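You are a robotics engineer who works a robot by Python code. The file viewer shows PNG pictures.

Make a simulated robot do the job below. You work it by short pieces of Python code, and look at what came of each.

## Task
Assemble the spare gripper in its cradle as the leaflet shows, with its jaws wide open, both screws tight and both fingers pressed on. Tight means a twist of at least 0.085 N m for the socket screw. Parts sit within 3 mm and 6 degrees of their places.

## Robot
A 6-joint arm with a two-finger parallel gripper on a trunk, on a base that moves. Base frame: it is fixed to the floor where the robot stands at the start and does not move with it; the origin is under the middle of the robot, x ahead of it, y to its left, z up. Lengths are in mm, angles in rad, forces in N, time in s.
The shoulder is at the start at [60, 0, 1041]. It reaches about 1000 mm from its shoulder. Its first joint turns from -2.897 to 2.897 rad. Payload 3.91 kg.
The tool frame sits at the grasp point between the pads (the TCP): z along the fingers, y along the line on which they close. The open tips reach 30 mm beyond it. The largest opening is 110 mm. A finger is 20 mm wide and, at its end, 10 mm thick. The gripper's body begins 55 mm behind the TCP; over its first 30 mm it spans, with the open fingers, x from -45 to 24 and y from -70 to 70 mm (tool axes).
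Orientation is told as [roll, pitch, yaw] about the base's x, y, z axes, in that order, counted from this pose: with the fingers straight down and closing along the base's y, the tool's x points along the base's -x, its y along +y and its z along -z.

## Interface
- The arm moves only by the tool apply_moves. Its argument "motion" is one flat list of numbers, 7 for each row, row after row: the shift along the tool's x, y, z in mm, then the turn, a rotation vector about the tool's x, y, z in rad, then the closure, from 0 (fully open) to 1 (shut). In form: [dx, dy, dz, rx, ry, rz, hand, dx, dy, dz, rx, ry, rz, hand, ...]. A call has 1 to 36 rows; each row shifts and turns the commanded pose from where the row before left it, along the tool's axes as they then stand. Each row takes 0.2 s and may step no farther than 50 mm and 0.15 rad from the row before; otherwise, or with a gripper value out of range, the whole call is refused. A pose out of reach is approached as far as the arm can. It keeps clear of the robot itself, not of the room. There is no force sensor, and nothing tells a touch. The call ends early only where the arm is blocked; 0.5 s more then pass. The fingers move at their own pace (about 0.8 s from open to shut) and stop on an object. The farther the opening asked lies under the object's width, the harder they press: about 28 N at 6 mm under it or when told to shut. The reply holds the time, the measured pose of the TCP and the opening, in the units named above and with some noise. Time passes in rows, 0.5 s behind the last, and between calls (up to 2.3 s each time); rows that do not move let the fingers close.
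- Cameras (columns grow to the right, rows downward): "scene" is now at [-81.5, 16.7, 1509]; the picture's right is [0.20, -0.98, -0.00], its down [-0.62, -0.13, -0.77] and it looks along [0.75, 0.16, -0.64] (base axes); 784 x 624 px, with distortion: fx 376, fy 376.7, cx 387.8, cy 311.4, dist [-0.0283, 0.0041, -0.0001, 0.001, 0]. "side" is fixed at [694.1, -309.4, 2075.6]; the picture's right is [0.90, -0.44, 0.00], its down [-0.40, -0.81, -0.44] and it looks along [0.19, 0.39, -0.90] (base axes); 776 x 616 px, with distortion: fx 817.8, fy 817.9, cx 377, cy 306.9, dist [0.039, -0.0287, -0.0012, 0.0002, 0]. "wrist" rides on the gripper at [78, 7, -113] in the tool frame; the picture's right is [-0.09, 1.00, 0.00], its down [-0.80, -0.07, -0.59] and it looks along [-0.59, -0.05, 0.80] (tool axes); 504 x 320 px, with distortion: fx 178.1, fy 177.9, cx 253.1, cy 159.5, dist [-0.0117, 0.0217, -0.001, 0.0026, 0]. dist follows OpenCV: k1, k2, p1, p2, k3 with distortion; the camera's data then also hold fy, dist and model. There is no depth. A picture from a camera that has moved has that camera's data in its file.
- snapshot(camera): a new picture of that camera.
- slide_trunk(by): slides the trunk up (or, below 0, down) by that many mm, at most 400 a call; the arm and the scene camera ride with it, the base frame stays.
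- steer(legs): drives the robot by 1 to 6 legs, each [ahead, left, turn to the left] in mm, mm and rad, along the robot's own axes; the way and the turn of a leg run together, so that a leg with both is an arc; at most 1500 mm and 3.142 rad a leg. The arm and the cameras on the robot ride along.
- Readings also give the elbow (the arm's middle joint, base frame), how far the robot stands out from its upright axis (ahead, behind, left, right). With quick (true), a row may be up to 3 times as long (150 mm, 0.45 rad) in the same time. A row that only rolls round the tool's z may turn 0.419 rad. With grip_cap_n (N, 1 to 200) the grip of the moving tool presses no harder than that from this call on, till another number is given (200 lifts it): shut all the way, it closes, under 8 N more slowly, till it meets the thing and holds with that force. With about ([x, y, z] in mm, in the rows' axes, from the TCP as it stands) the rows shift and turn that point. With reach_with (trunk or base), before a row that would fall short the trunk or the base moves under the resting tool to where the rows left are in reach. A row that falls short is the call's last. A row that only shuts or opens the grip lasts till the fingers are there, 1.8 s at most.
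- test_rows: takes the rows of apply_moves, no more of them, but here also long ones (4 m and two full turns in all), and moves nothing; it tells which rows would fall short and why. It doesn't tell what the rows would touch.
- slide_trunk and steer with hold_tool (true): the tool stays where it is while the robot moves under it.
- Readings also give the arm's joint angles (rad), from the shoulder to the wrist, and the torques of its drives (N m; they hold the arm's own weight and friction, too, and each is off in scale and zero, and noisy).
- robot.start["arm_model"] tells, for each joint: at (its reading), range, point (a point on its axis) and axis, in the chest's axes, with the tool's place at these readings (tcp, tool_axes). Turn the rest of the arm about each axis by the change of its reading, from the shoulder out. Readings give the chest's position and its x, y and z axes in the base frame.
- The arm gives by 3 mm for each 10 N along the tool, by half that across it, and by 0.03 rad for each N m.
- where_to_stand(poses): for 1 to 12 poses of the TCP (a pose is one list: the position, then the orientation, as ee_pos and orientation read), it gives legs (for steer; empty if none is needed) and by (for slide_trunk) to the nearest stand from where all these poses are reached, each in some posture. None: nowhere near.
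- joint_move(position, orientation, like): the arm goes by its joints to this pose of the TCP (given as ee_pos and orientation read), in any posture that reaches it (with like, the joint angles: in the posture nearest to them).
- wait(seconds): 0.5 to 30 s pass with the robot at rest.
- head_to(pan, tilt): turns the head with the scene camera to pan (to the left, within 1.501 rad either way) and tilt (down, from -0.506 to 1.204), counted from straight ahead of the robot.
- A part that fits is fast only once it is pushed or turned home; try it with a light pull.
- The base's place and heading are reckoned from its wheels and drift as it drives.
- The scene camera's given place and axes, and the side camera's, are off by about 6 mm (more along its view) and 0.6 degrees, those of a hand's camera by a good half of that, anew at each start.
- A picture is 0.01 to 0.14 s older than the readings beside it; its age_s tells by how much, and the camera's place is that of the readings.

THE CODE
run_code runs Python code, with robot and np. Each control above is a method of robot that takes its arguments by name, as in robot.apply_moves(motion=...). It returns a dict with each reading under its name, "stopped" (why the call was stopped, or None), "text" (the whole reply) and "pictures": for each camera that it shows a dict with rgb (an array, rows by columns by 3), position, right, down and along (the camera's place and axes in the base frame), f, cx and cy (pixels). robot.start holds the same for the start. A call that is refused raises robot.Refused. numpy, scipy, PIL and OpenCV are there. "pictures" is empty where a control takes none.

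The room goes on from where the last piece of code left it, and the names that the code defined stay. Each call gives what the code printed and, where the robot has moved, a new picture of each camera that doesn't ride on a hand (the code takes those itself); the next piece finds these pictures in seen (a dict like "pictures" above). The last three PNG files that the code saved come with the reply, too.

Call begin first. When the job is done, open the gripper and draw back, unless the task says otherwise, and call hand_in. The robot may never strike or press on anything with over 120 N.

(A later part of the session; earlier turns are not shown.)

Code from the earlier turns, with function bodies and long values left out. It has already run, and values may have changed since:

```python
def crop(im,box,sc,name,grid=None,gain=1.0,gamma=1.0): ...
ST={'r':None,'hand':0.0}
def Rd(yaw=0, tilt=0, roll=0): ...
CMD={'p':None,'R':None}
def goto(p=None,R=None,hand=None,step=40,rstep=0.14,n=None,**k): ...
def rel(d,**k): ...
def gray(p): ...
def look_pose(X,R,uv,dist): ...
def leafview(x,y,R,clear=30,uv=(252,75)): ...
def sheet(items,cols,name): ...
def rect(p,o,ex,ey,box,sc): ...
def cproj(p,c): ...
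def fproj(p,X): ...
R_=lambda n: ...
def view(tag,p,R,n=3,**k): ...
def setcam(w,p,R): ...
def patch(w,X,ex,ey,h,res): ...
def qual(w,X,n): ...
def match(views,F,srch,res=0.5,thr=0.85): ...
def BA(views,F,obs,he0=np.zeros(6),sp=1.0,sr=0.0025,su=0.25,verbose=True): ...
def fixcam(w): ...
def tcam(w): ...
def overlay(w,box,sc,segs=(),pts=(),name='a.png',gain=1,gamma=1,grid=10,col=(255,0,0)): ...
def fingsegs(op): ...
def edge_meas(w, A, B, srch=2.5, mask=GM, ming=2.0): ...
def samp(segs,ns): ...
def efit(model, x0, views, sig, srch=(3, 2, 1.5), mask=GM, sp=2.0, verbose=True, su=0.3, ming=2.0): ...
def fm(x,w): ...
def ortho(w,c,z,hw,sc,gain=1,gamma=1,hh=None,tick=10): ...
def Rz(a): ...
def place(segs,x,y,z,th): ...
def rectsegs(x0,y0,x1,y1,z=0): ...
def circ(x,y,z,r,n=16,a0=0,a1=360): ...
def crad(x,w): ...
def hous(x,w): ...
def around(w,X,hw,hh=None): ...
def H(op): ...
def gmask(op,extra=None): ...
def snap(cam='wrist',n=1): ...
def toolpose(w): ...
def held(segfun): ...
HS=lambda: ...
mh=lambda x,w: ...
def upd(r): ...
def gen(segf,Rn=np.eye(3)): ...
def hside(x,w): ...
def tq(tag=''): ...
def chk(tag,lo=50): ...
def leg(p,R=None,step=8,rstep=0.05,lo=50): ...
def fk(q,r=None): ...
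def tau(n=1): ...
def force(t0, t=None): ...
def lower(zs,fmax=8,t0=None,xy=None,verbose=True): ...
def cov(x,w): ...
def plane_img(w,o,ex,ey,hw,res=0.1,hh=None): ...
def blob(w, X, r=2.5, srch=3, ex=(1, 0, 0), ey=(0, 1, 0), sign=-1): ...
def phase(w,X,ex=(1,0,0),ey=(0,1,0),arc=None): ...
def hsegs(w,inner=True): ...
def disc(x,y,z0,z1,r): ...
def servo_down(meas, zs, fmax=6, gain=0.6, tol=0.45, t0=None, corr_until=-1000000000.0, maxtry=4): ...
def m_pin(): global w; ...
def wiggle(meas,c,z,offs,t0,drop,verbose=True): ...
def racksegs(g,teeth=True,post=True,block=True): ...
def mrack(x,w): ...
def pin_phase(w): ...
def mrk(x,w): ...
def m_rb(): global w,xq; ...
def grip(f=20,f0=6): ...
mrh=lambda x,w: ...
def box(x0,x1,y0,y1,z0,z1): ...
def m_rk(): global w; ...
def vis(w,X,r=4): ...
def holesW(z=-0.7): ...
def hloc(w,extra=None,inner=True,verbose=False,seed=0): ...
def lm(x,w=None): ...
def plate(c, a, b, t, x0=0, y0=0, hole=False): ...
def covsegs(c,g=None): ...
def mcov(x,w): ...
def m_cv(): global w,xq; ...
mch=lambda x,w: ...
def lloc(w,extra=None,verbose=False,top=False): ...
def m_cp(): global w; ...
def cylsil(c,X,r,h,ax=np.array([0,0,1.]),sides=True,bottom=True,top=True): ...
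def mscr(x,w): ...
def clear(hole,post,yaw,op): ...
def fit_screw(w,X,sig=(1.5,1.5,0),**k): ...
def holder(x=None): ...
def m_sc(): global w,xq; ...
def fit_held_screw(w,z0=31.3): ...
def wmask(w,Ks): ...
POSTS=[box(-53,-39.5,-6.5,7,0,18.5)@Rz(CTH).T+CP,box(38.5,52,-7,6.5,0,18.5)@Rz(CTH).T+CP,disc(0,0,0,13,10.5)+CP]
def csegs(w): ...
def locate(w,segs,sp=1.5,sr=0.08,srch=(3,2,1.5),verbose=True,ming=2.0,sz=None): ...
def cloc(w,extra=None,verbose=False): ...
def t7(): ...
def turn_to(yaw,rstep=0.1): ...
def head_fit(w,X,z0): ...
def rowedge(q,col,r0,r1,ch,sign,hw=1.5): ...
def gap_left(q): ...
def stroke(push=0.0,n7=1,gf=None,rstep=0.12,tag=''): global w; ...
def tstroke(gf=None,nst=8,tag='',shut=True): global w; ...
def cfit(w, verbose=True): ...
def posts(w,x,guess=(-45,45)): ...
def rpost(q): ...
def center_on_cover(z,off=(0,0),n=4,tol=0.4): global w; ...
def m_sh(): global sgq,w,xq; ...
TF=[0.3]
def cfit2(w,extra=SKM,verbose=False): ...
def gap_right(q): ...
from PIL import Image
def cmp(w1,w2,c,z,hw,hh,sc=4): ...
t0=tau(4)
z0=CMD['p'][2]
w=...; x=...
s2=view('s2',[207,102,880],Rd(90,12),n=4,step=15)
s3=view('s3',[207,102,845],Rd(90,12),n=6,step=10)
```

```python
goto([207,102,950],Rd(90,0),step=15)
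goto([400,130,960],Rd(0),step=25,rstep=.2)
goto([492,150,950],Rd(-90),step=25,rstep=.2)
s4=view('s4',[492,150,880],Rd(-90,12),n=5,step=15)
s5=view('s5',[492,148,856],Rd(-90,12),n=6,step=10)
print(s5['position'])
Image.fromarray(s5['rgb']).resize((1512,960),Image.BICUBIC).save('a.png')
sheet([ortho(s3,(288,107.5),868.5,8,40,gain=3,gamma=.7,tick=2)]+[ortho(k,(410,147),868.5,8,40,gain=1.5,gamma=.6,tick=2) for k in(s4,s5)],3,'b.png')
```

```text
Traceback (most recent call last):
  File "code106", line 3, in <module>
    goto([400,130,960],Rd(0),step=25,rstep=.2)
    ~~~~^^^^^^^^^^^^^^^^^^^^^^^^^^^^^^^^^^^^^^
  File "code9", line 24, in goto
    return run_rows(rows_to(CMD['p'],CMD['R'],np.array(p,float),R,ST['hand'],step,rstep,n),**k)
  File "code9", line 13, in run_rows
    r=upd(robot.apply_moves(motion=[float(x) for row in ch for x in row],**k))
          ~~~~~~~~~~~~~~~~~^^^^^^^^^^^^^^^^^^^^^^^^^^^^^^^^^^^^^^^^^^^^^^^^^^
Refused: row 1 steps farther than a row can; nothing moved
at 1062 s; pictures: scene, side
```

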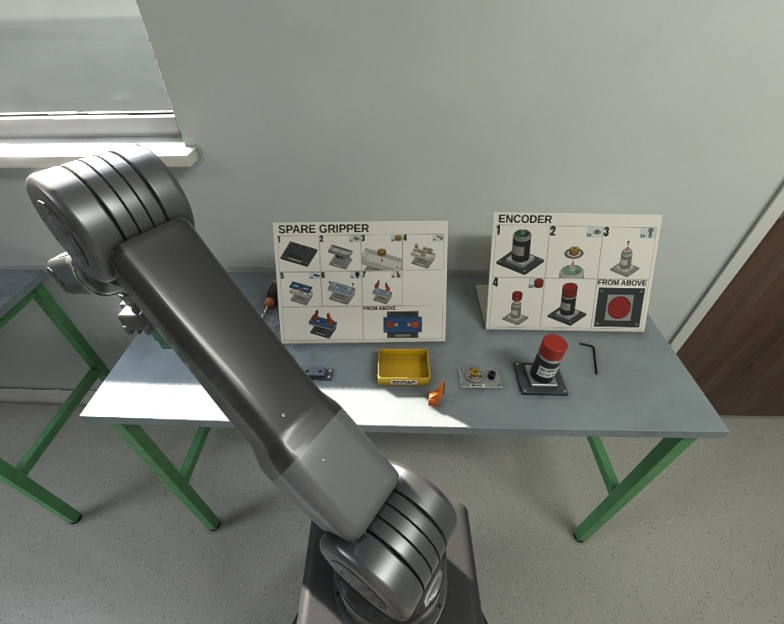

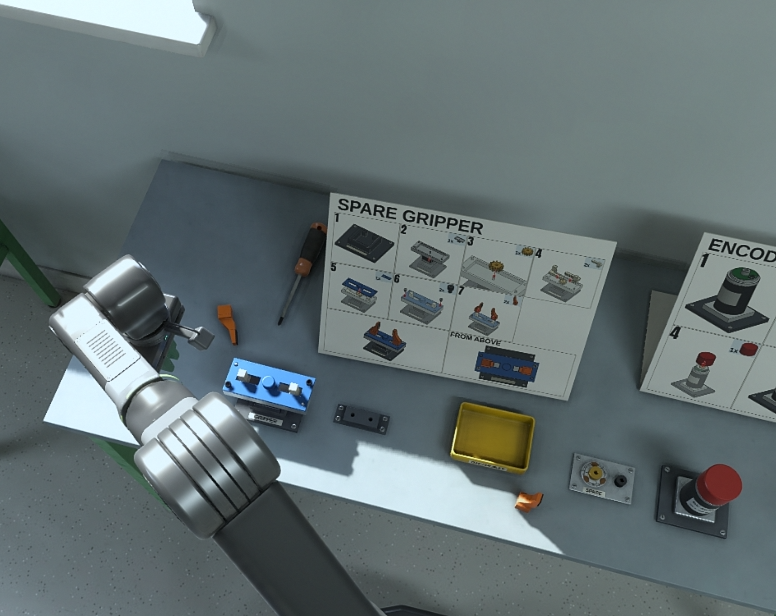

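```python
goto([400,130,960],Rd(0),step=25)
goto([492,150,950],Rd(-90),step=25)
s4=view('s4',[492,150,880],Rd(-90,12),n=5,step=15)
s5=view('s5',[492,148,856],Rd(-90,12),n=6,step=10)
print(s5['position'])
Image.fromarray(s5['rgb']).resize((1512,960),Image.BICUBIC).save('a.png')
sheet([ortho(s3,(288,107.5),868.5,8,40,gain=3,gamma=.7,tick=2)]+[ortho(k,(410,147),868.5,8,40,gain=1.5,gamma=.6,tick=2) for k in(s4,s5)],3,'b.png')
```

```text
s4 cmd [492. 150. 880.] [-90.  12.   0.] err [-1.   0.8 -0.2] [-0.    0.14  0.16] open 9.5 q [-0.609, 0.812, 0.0, 1.599, -0.218, 0.866, 2.365] t 1070.0
s5 cmd [492. 148. 856.] [-90.  12.   0.] err [-1.4  0.5 -0.3] [-0.    0.2   0.16] open 9.5 q [-0.614, 0.857, 0.0, 1.611, -0.229, 0.81, 2.384] t 1071.4
[387.511 158.634 947.725]
at 1071 s; pictures: scene, side, a.png, b.png
```

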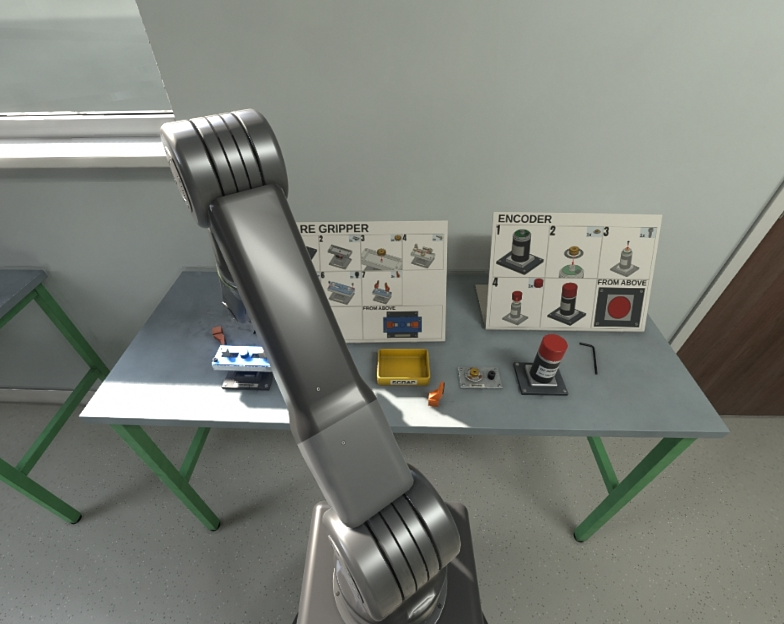

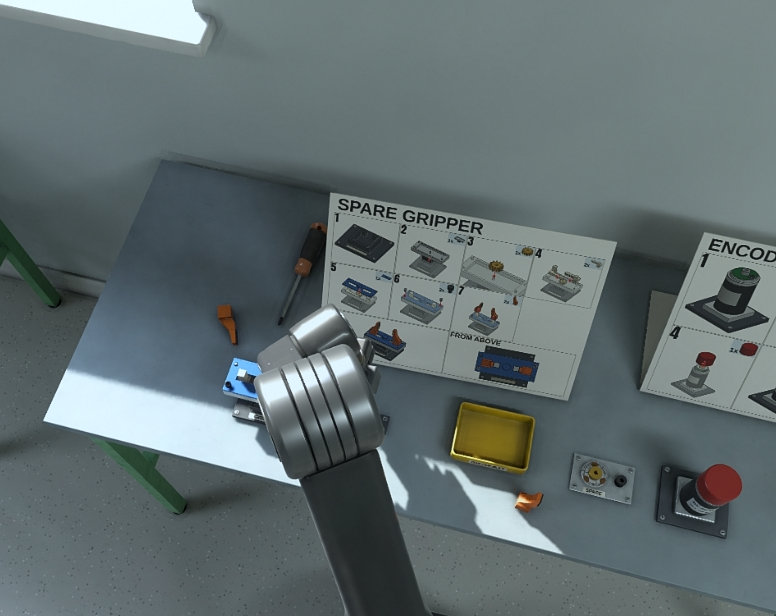

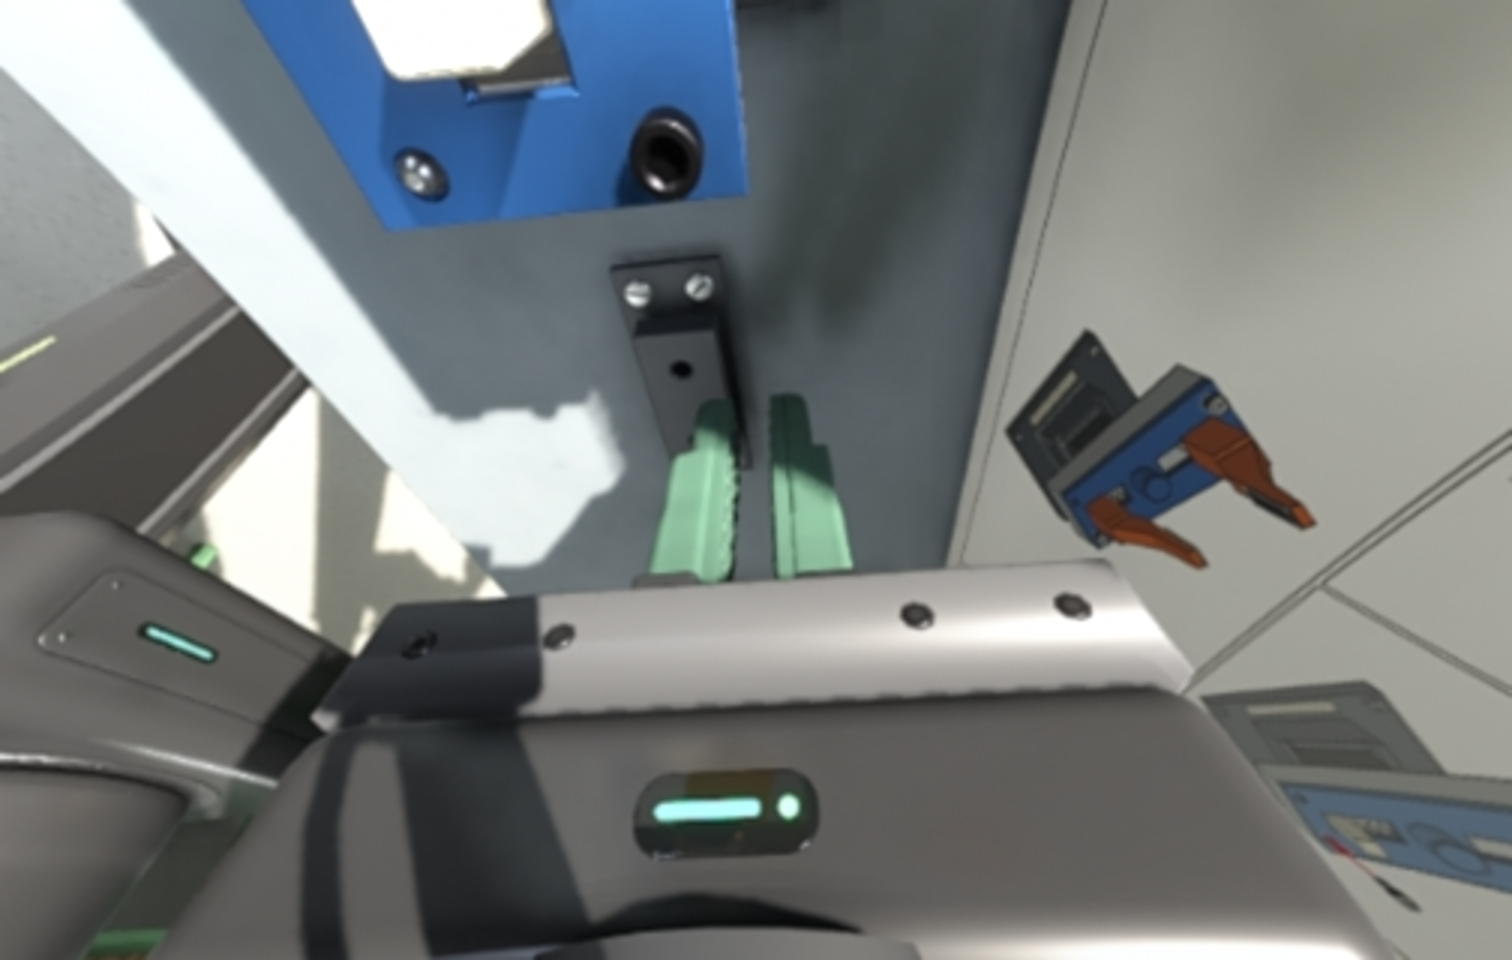

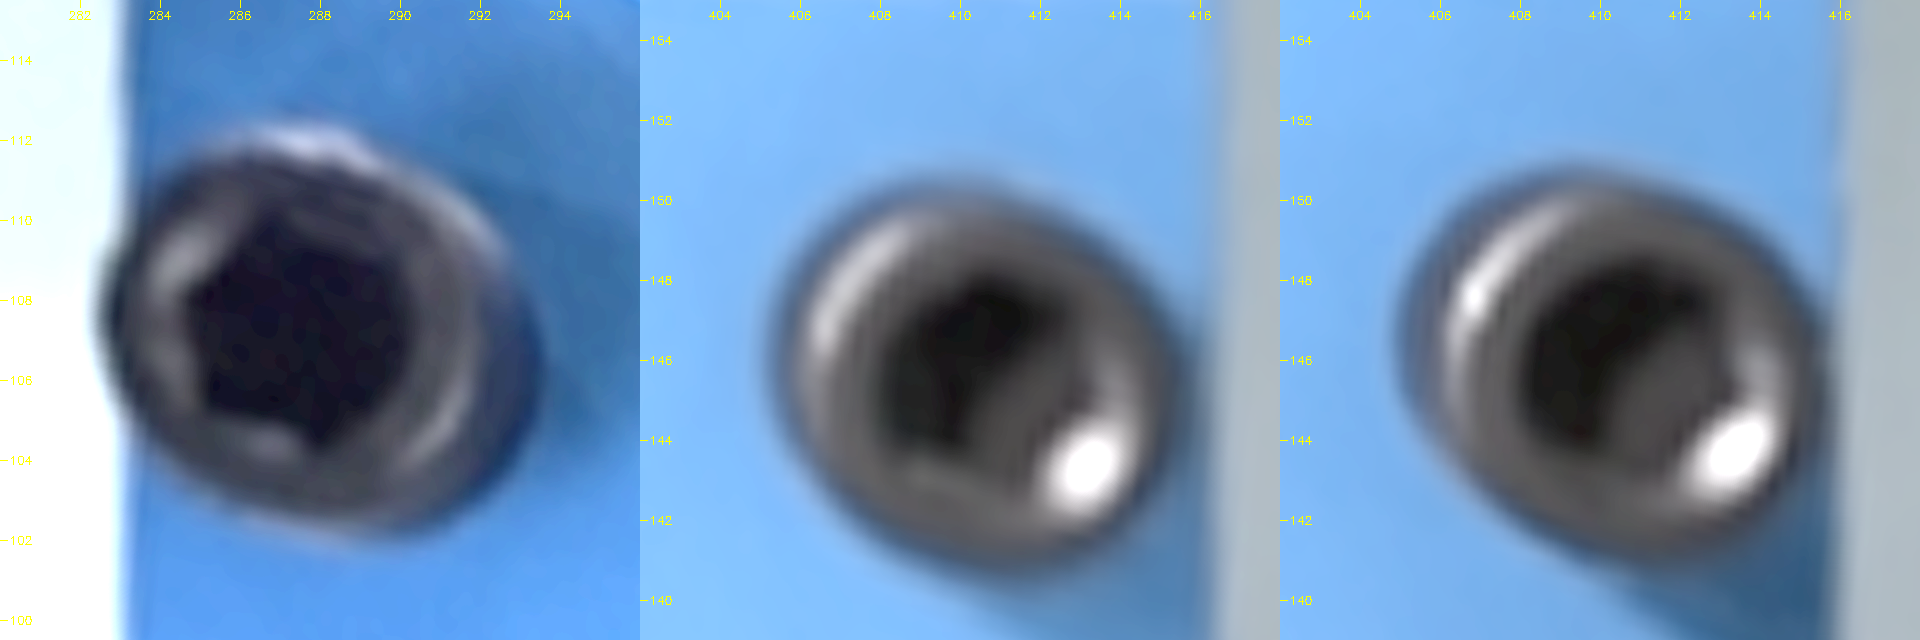

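```python
goto([492,140,960],Rd(-90,0),step=15)
goto([520,110,1020],Rd(-15),step=30)
goto([1180,130,1020],Rd(-15),step=40,hand=H(16))
goto([1186,217,900],Rd(-15.2),step=25)
def keysegs(x):
    # key lying flat: x = corner u, v, z, heading of the long arm (deg)
    S=[[(s*2.9,-88,0),(s*2.9,-12,0)] for s in(-1,1)]+[[(-2.5,-90,0),(2.5,-90,0)]]*2+[[(-31,s*2.9,0),(-12,s*2.9,0)] for s in(-1,1)]
    return place(S,*x)
KX=np.array([1192.4,241,802.3,-15.2])
w=view('k3',[1186,217,850],Rd(-15.2),step=12)
x=efit(lambda x,w_:keysegs(x),KX,[w],[3,3,0.01,2],srch=(4,2,1.5));print(x)
p,R=toolpose(w);print('corner in tool',(x[:3]-p)@R)
overlay(w,(180,40,330,200),6,keysegs(x))
```

```text
k3 cmd [1186.  217.  850.] [-15.2  -0.    0. ] err [-0.4  3.1  0.1] [-0.06  0.01  0.13] open 15.9 q [0.716, 1.206, 0.0, 0.757, -0.002, 1.175, -0.419] t 1083.4
fit [1192.21  242.03  802.3   -15.71] sd [0.21 0.17 0.01 0.22] n 88 med 0.16
[1192.211  242.031  802.3    -15.71 ]
corner in tool [-20.295  -1.323  48.149]
at 1083 s; pictures: scene, side, a.png
```

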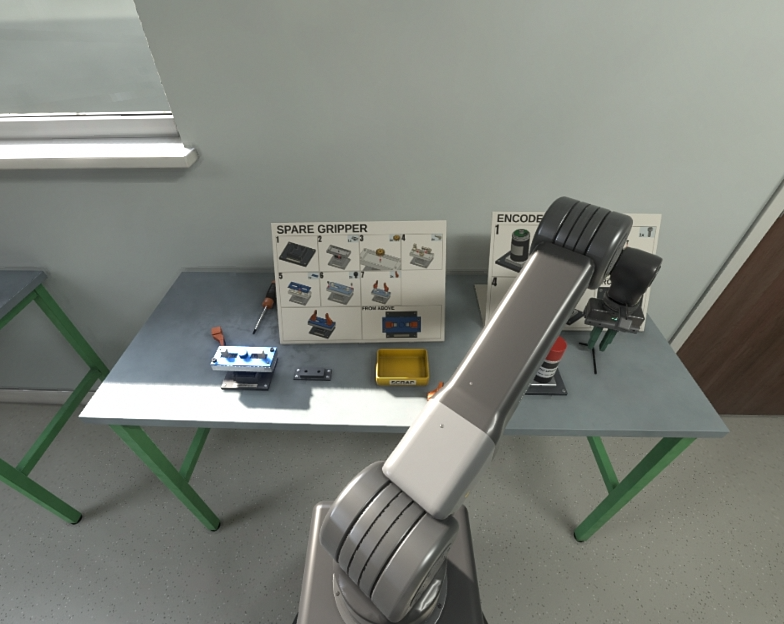

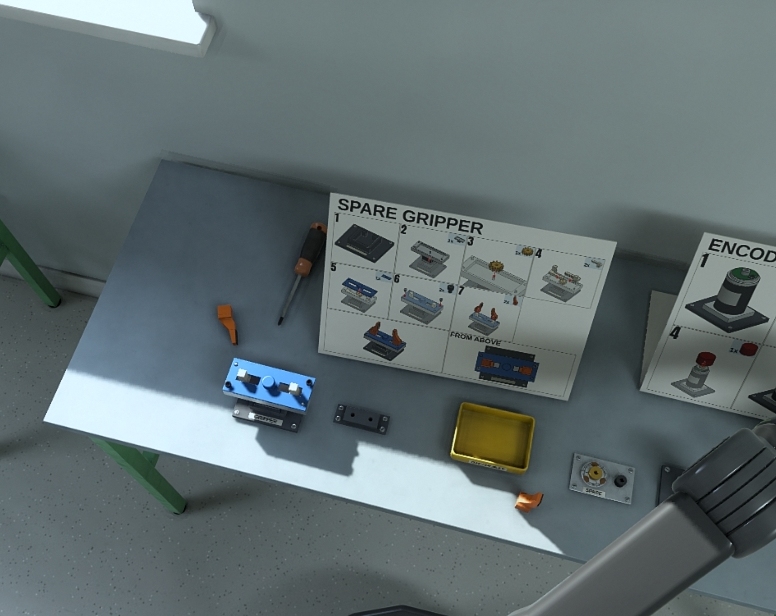

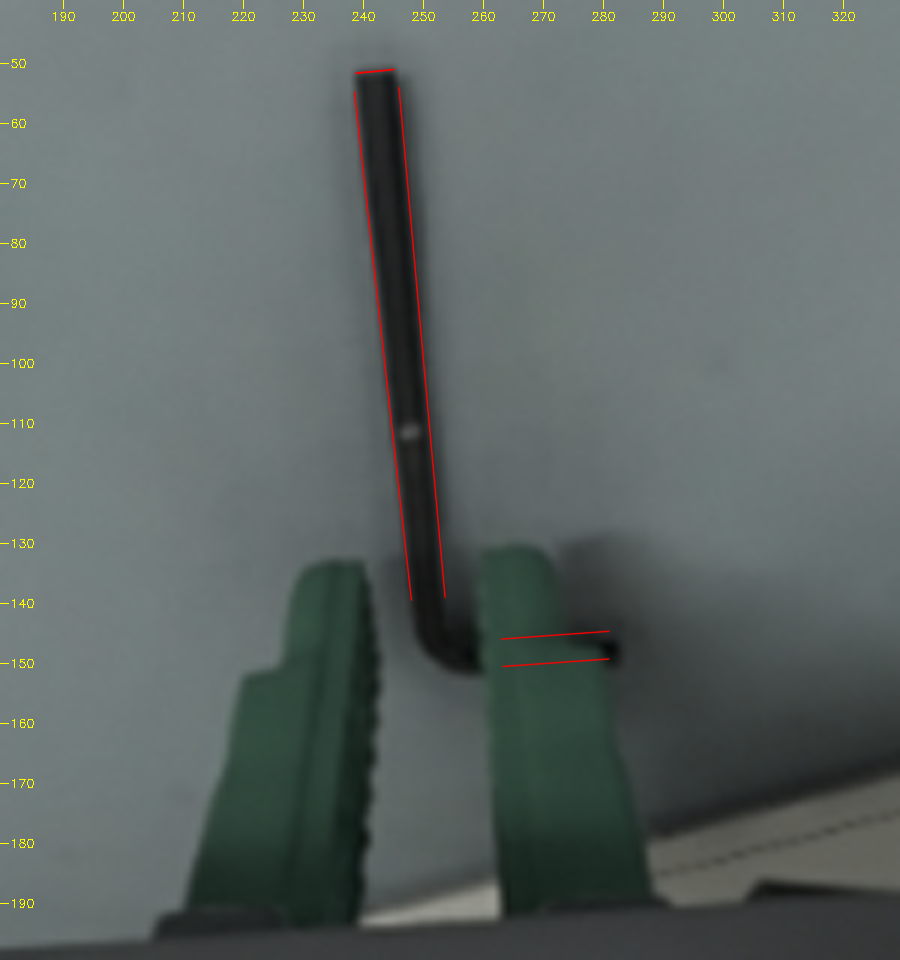

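```python
KHOME=x.copy()
goto(CMD['p']+CMD['R']@np.array([3.5,-.7,0])+[0,0,-13],Rd(-15.5),step=5)
t0=tau(3)
ok=lower(np.arange(835,825,-1.),fmax=2.5,t0=t0)
w=snap(n=3);x=efit(lambda x,w_:keysegs(x),KX,[w],[3,3,0.01,2],srch=(4,2,1.5));p,R=toolpose(w);print('corner in tool',(x[:3]-p)@R,p)
a=overlay(w,(180,40,330,200),6,keysegs(x))
```

```text
z 835.0 err [-0.9  2.2  0.6] F [-0.2 -0.   0.3] open 15.9
z 834.0 err [-0.2  2.9 -0.1] F [-0.4 -0.2  0.6] open 15.9
z 833.0 err [-1.1  1.6 -0.8] F [-0.4 -0.1  0.6] open 15.9
z 832.0 err [-1.4  3.2 -0.4] F [-0.3  0.2  0.3] open 15.9
z 831.0 err [-1.   1.4 -0.2] F [-0.2 -0.   0.5] open 15.9
z 830.0 err [-0.7  0.9  0.2] F [0.2 0.4 0.1] open 15.9
z 829.0 err [-1.6  2.8  0.6] F [ 0.  -0.4  0.7] open 15.9
z 828.0 err [-1.4  2.7  1.6] F [-2.4 -1.2  5.9] open 15.4
fit [1191.4   240.13  802.3   -16.04] sd [0.21 0.16 0.01 0.22] n 85 med 0.24
corner in tool [-24.628  -1.274  26.951] [1183.601  216.721  829.236]
at 1089 s; pictures: scene, side, a.png
```

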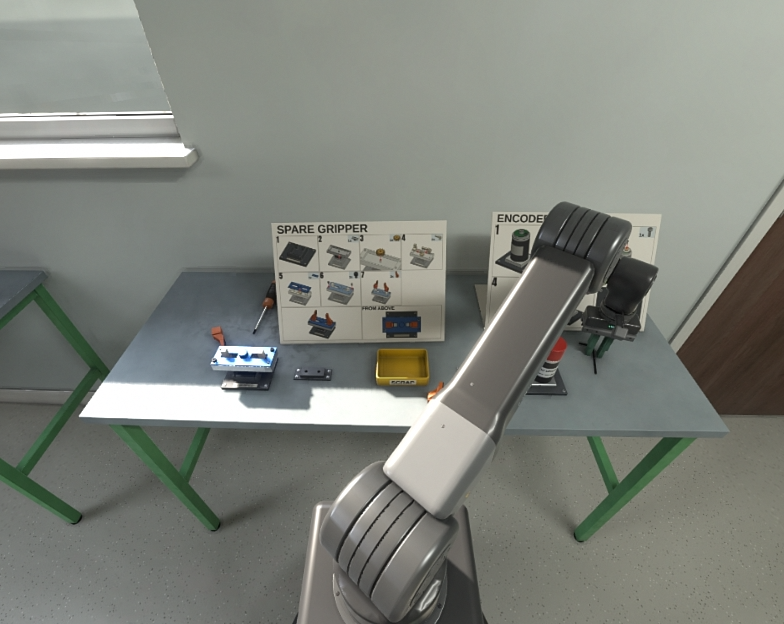

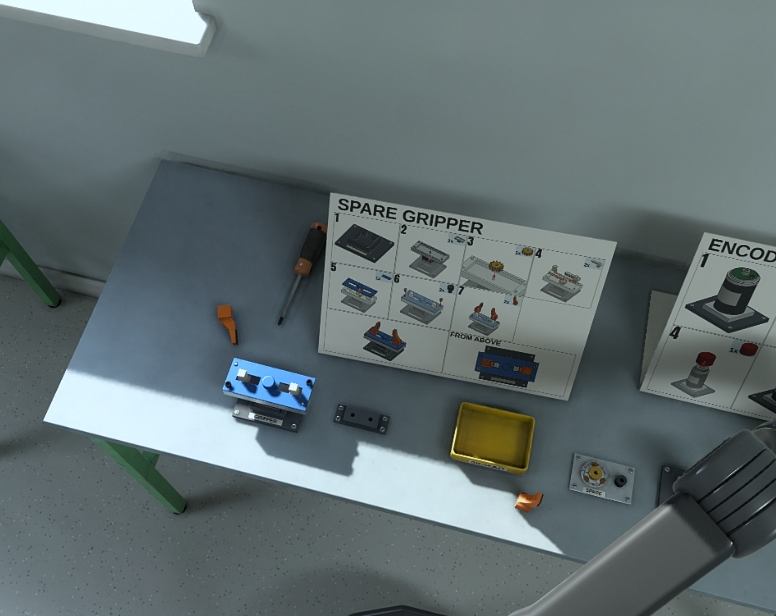

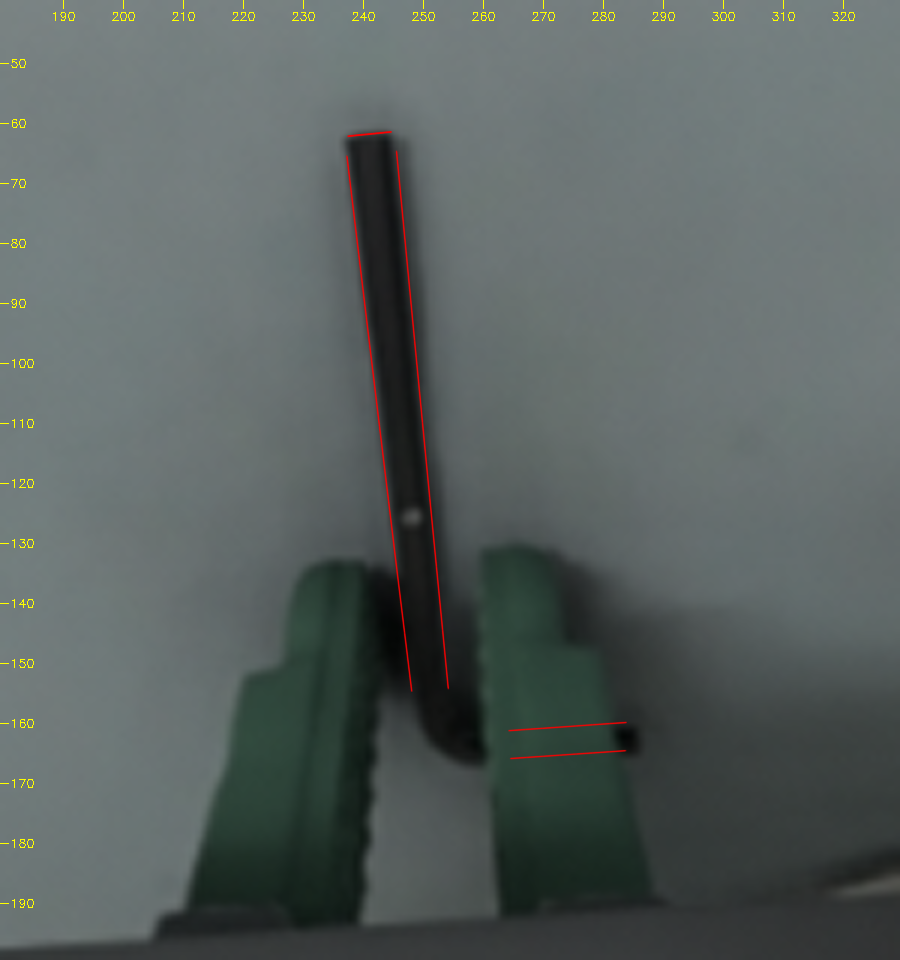

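```python
goto(CMD['p']+[0,0,.8],step=3);print(force(t0).round(1))
goto(hand=H(9));print(ST['r']['opening'],force(t0).round(1))
grip(200,6);print(force(t0).round(1))
KGRAB=(CMD['p'].copy(),CMD['R'].copy())
wg=snap(n=3)
rel([0,0,4]);goto(CMD['p']+[0,0,10],step=3);print(ST['r']['opening'])
upd(robot.wait(seconds=2));wl=snap(n=3);print(ST['r']['opening'])
sheet([crop(q['rgb'],(190,40,320,200),6,None,10) for q in(wg,wl)],2,'a.png')
```

```text
[-2.1 -1.   5.1]
8.8 [-0.9 -0.1  3.1]
grip 5.4 5.0
[0.4 0.2 2.8]
5.0
5.0
at 1097 s; pictures: scene, side, a.png
```

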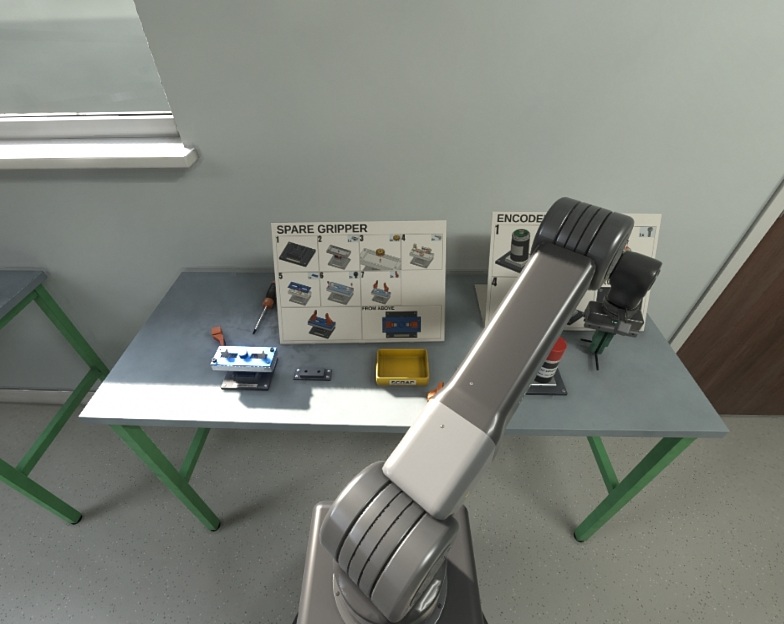

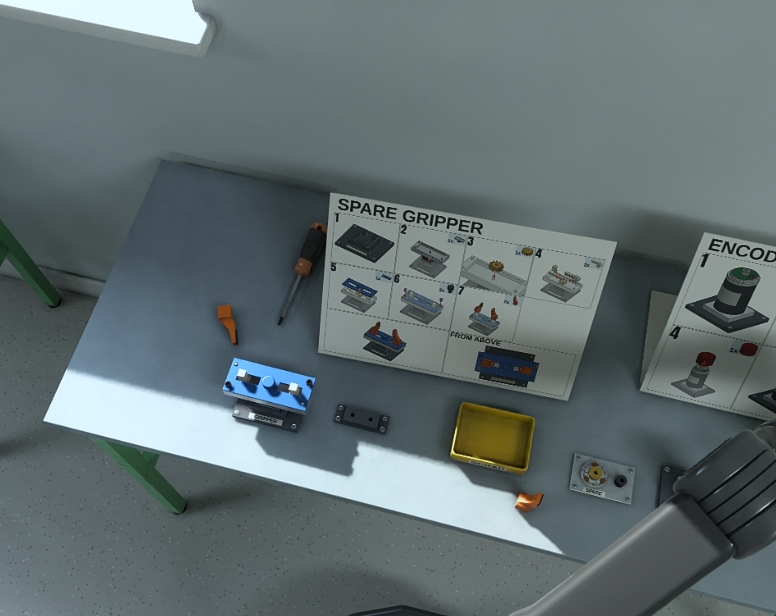

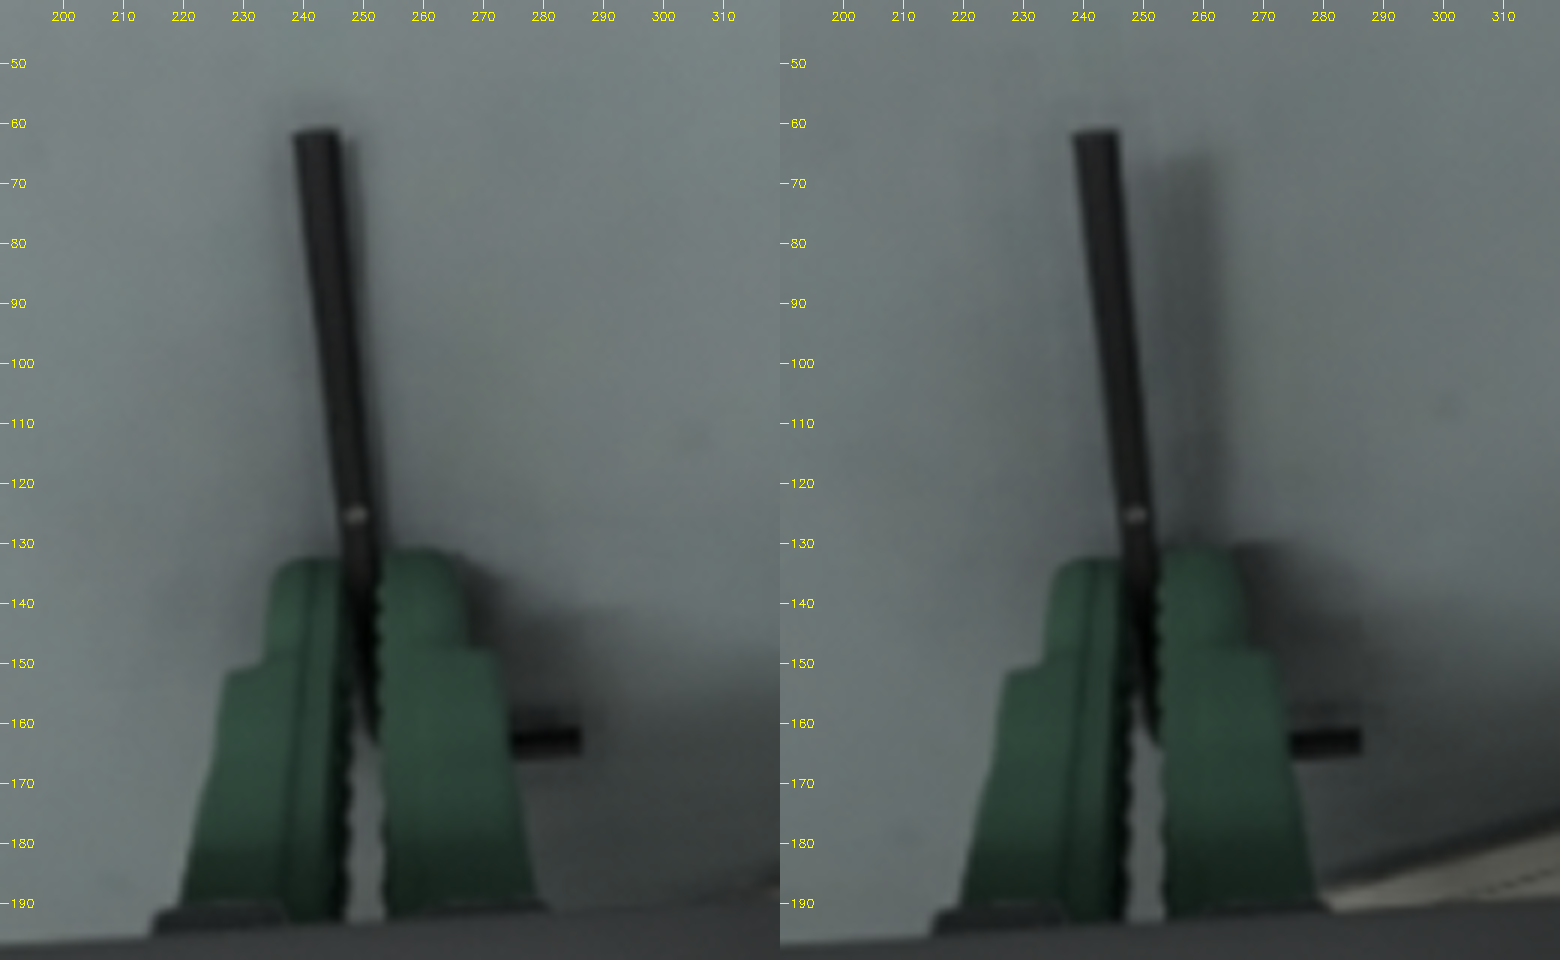

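```python
IMS=[]
leg([1175,180,900],Rd(-15),step=8,lo=4)
leg([1160,150,985],Rd(0),step=10,lo=4)
leg([900,140,985],Rd(30),step=12,lo=4)
leg([640,125,940],Rd(110),step=12,rstep=.07,lo=4)
leg([440,110,940],Rd(180),step=12,rstep=.07,lo=4)
w=leg([370,106,935],Rd(180),step=8,lo=4)
sheet([crop(q['rgb'],(190,40,320,200),3,None,None) for q in IMS],3,'b.png')
Image.fromarray(w['rgb']).resize((1512,960),Image.BICUBIC).save('a.png')
```

```text
[1175.  180.  900.] open 5.0 tq [0.42, -29.83, 0.3, -8.19, -0.79, 0.13, -0.15] t 1099.3
[1160.  150.  985.] open 5.0 tq [0.4, -28.68, 0.46, -8.12, -0.84, -0.01, -0.13] t 1101.9
[900. 140. 985.] open 5.0 tq [0.81, -19.59, 0.42, -7.3, -0.65, 0.14, -0.2] t 1106.9
[640. 125. 940.] open 5.0 tq [0.69, -17.86, 0.33, -5.32, -0.58, -0.02, -0.16] t 1112.5
[440. 110. 940.] open 5.0 tq [0.72, -21.08, 0.35, -6.11, -0.62, -0.01, -0.18] t 1117.1
[370. 106. 935.] open 5.0 tq [0.52, -22.9, 0.44, -6.57, -0.62, -0.04, -0.2] t 1119.3
at 1119 s; pictures: scene, side, b.png, a.png
```

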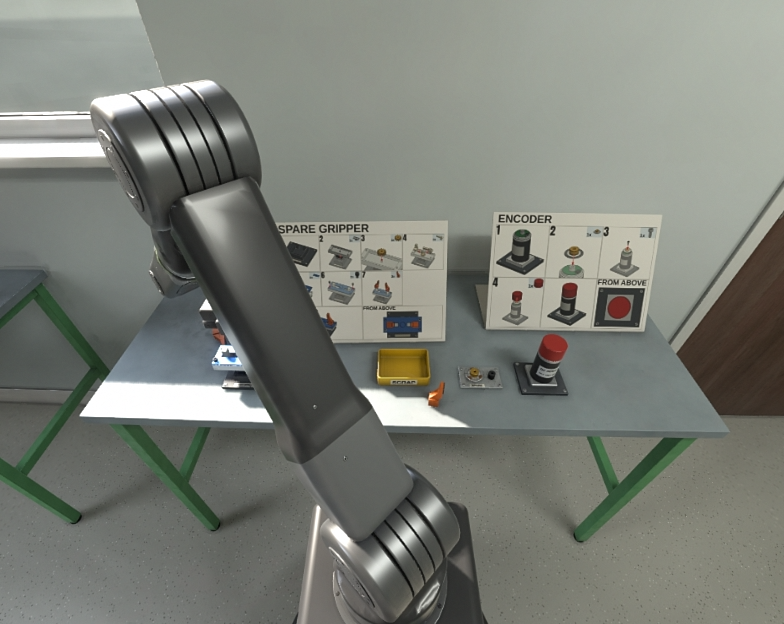

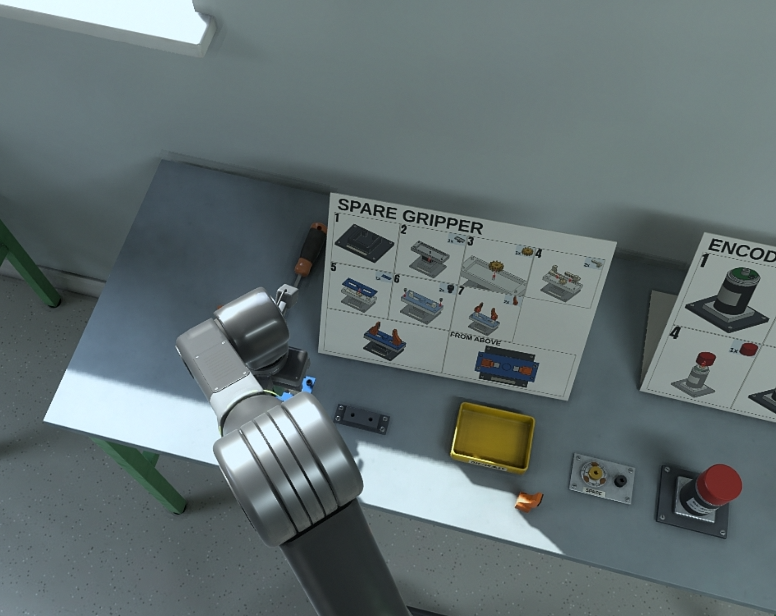

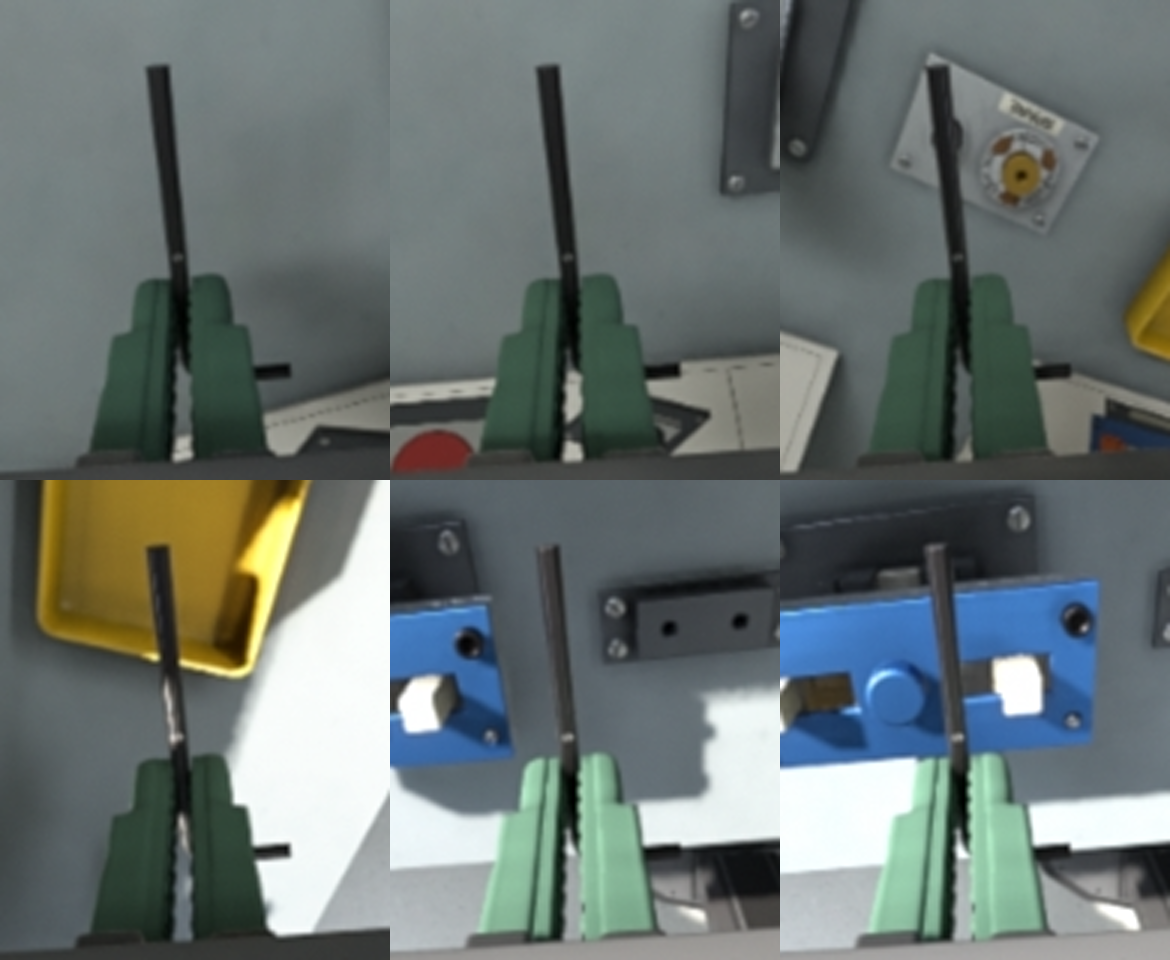

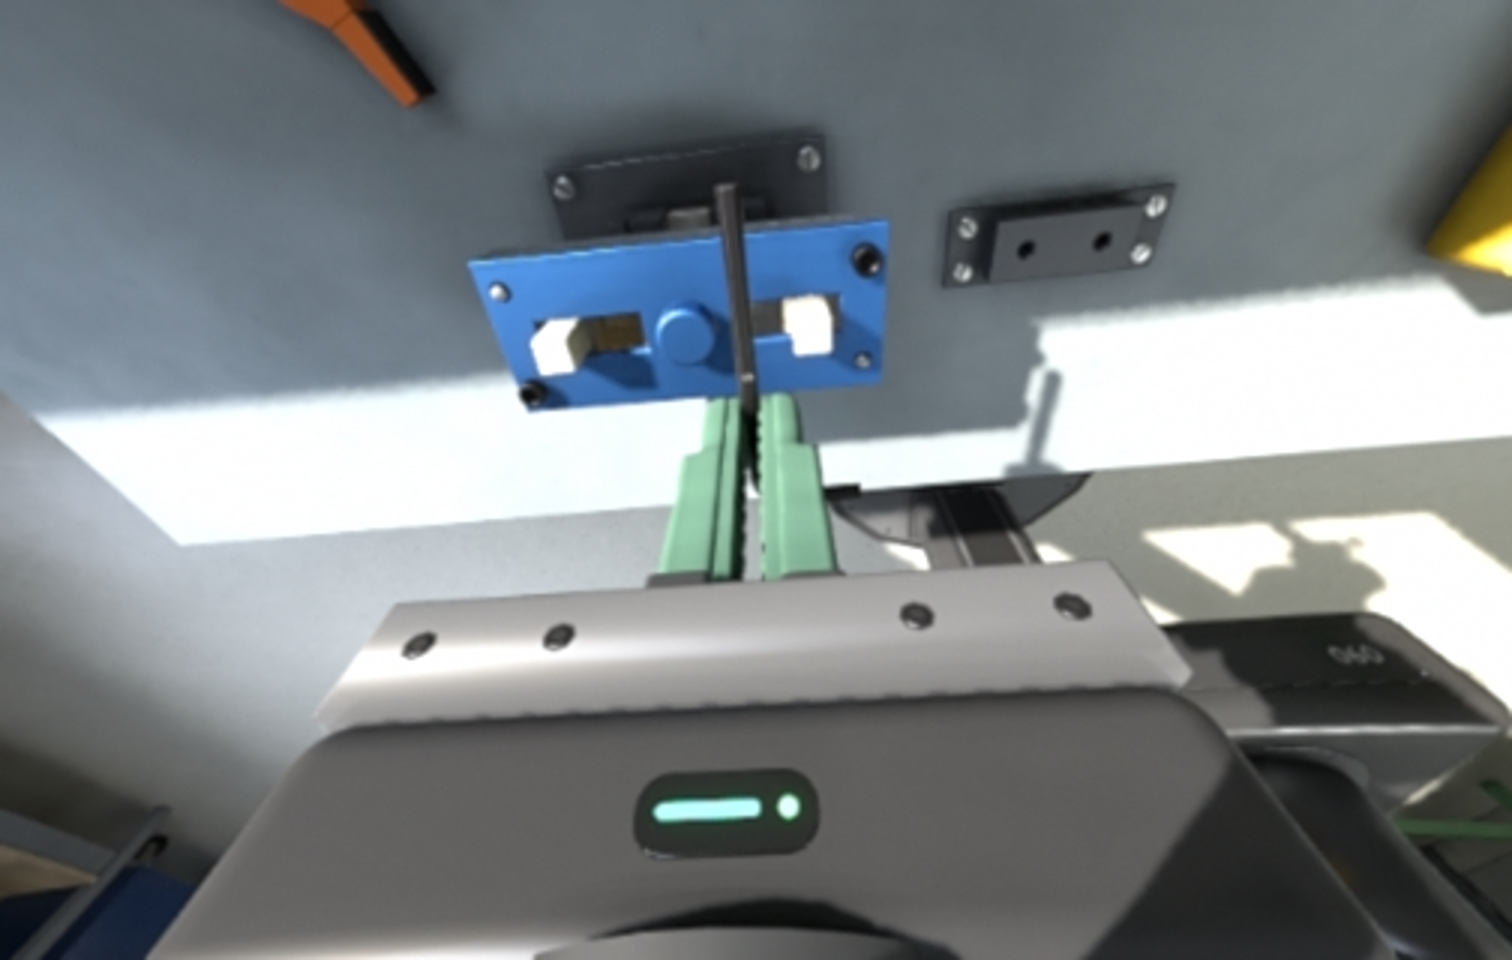

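```python
CP=np.array([348.7,128.3,863.1]);CTH=0.0
print(POSTS)
KM=[box(-28,66,-3.7,3.2,24.5,30.5),box(-29,-22,-3,34,24.5,30.5)]
def cov_err(pt,off,extra=None,draw=False):
    global w
    w=snap(n=2);x,sg=cfit2(w,extra);p,R=toolpose(w);e=(p+R@np.array(pt,float)-x[:3])@Rz(x[3])-np.array(off,float)
    if draw: overlay(w,(130,30,380,200),6,sg)
    return e,x
for z in(920,912,905,899,896):
    e,x=cov_err([0,-.35,30],[21,-22,0],KM);print(e.round(2),x.round(2))
    goto([CMD['p'][0]-.8*e[0],CMD['p'][1]-.8*e[1],z],step=4)
e,x=cov_err([0,-.35,30],[21,-22,0],KM,True);print(e.round(2),x.round(2))
```

```text
[array([[296.871, 122.245, 863.2  ],
       [296.871, 122.245, 881.7  ],
       [296.73 , 135.745, 863.2  ],
       [296.73 , 135.745, 881.7  ],
       [310.37 , 122.387, 863.2  ],
       [310.37 , 122.387, 881.7  ],
       [310.229, 135.886, 863.2  ],
       [310.229, 135.886, 881.7  ]]), array([[388.371, 122.704, 863.2  ],
       [388.371, 122.704, 881.7  ],
       [388.23 , 136.203, 863.2  ],
       [388.23 , 136.203, 881.7  ],
       [401.87 , 122.845, 863.2  ],
       [401.87 , 122.845, 881.7  ],
       [401.729, 136.344, 863.2  ],
       [401.729, 136.344, 881.7  ]]), array([[360.3  , 129.3  , 863.2  ],
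       [359.501, 133.318, 863.2  ],
       [357.225, 136.725, 863.2  ],
       [353.818, 139.001, 863.2  ],
       [349.8  , 139.8  , 863.2  ],
       [345.782, 139.001, 863.2  ],
       [342.375, 136.725, 863.2  ],
       [340.099, 133.318, 863.2  ],
       [339.3  , 129.3  , 863.2  ],
       [340.099, 125.282, 863.2  ],
       [342.375, 121.875, 863.2  ],
       [345.782, 119.599, 863.2  ],
       [349.8  , 118.8  , 863.2  ],
       [353.818, 119.599, 863.2  ],
       [357.225, 121.875, 863.2  ],
       [359.501, 125.282, 863.2  ],
       [360.3  , 129.3  , 863.2  ],
       [360.3  , 129.3  , 876.2  ],
       [359.501, 133.318, 876.2  ],
       [357.225, 136.725, 876.2  ],
       [353.818, 139.001, 876.2  ],
       [349.8  , 139.8  , 876.2  ],
       [345.782, 139.001, 876.2  ],
       [342.375, 136.725, 876.2  ],
       [340.099, 133.318, 876.2  ],
       [339.3  , 129.3  , 876.2  ],
       [340.099, 125.282, 876.2  ],
       [342.375, 121.875, 876.2  ],
       [345.782, 119.599, 876.2  ],
       [349.8  , 118.8  , 876.2  ],
       [353.818, 119.599, 876.2  ],
       [357.225, 121.875, 876.2  ],
       [359.501, 125.282, 876.2  ],
       [360.3  , 129.3  , 876.2  ]])]
[ 0.53  4.18 40.82] [349.16 128.06 863.3   -0.08]
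[-0.66  1.69 26.18] [350.25 127.65 863.    -0.12]
[ 0.86 -0.32 18.89] [348.56 128.06 862.52  -0.09]
[-0.64 -0.39 11.12] [349.54 127.48 862.73   0.01]
[ 0.29 -0.1   5.37] [350.9  127.03 863.7   -0.07]
[ 1.55 -0.41  3.37] [349.9  127.35 863.87  -0.1 ]
at 1123 s; pictures: scene, side, a.png
```

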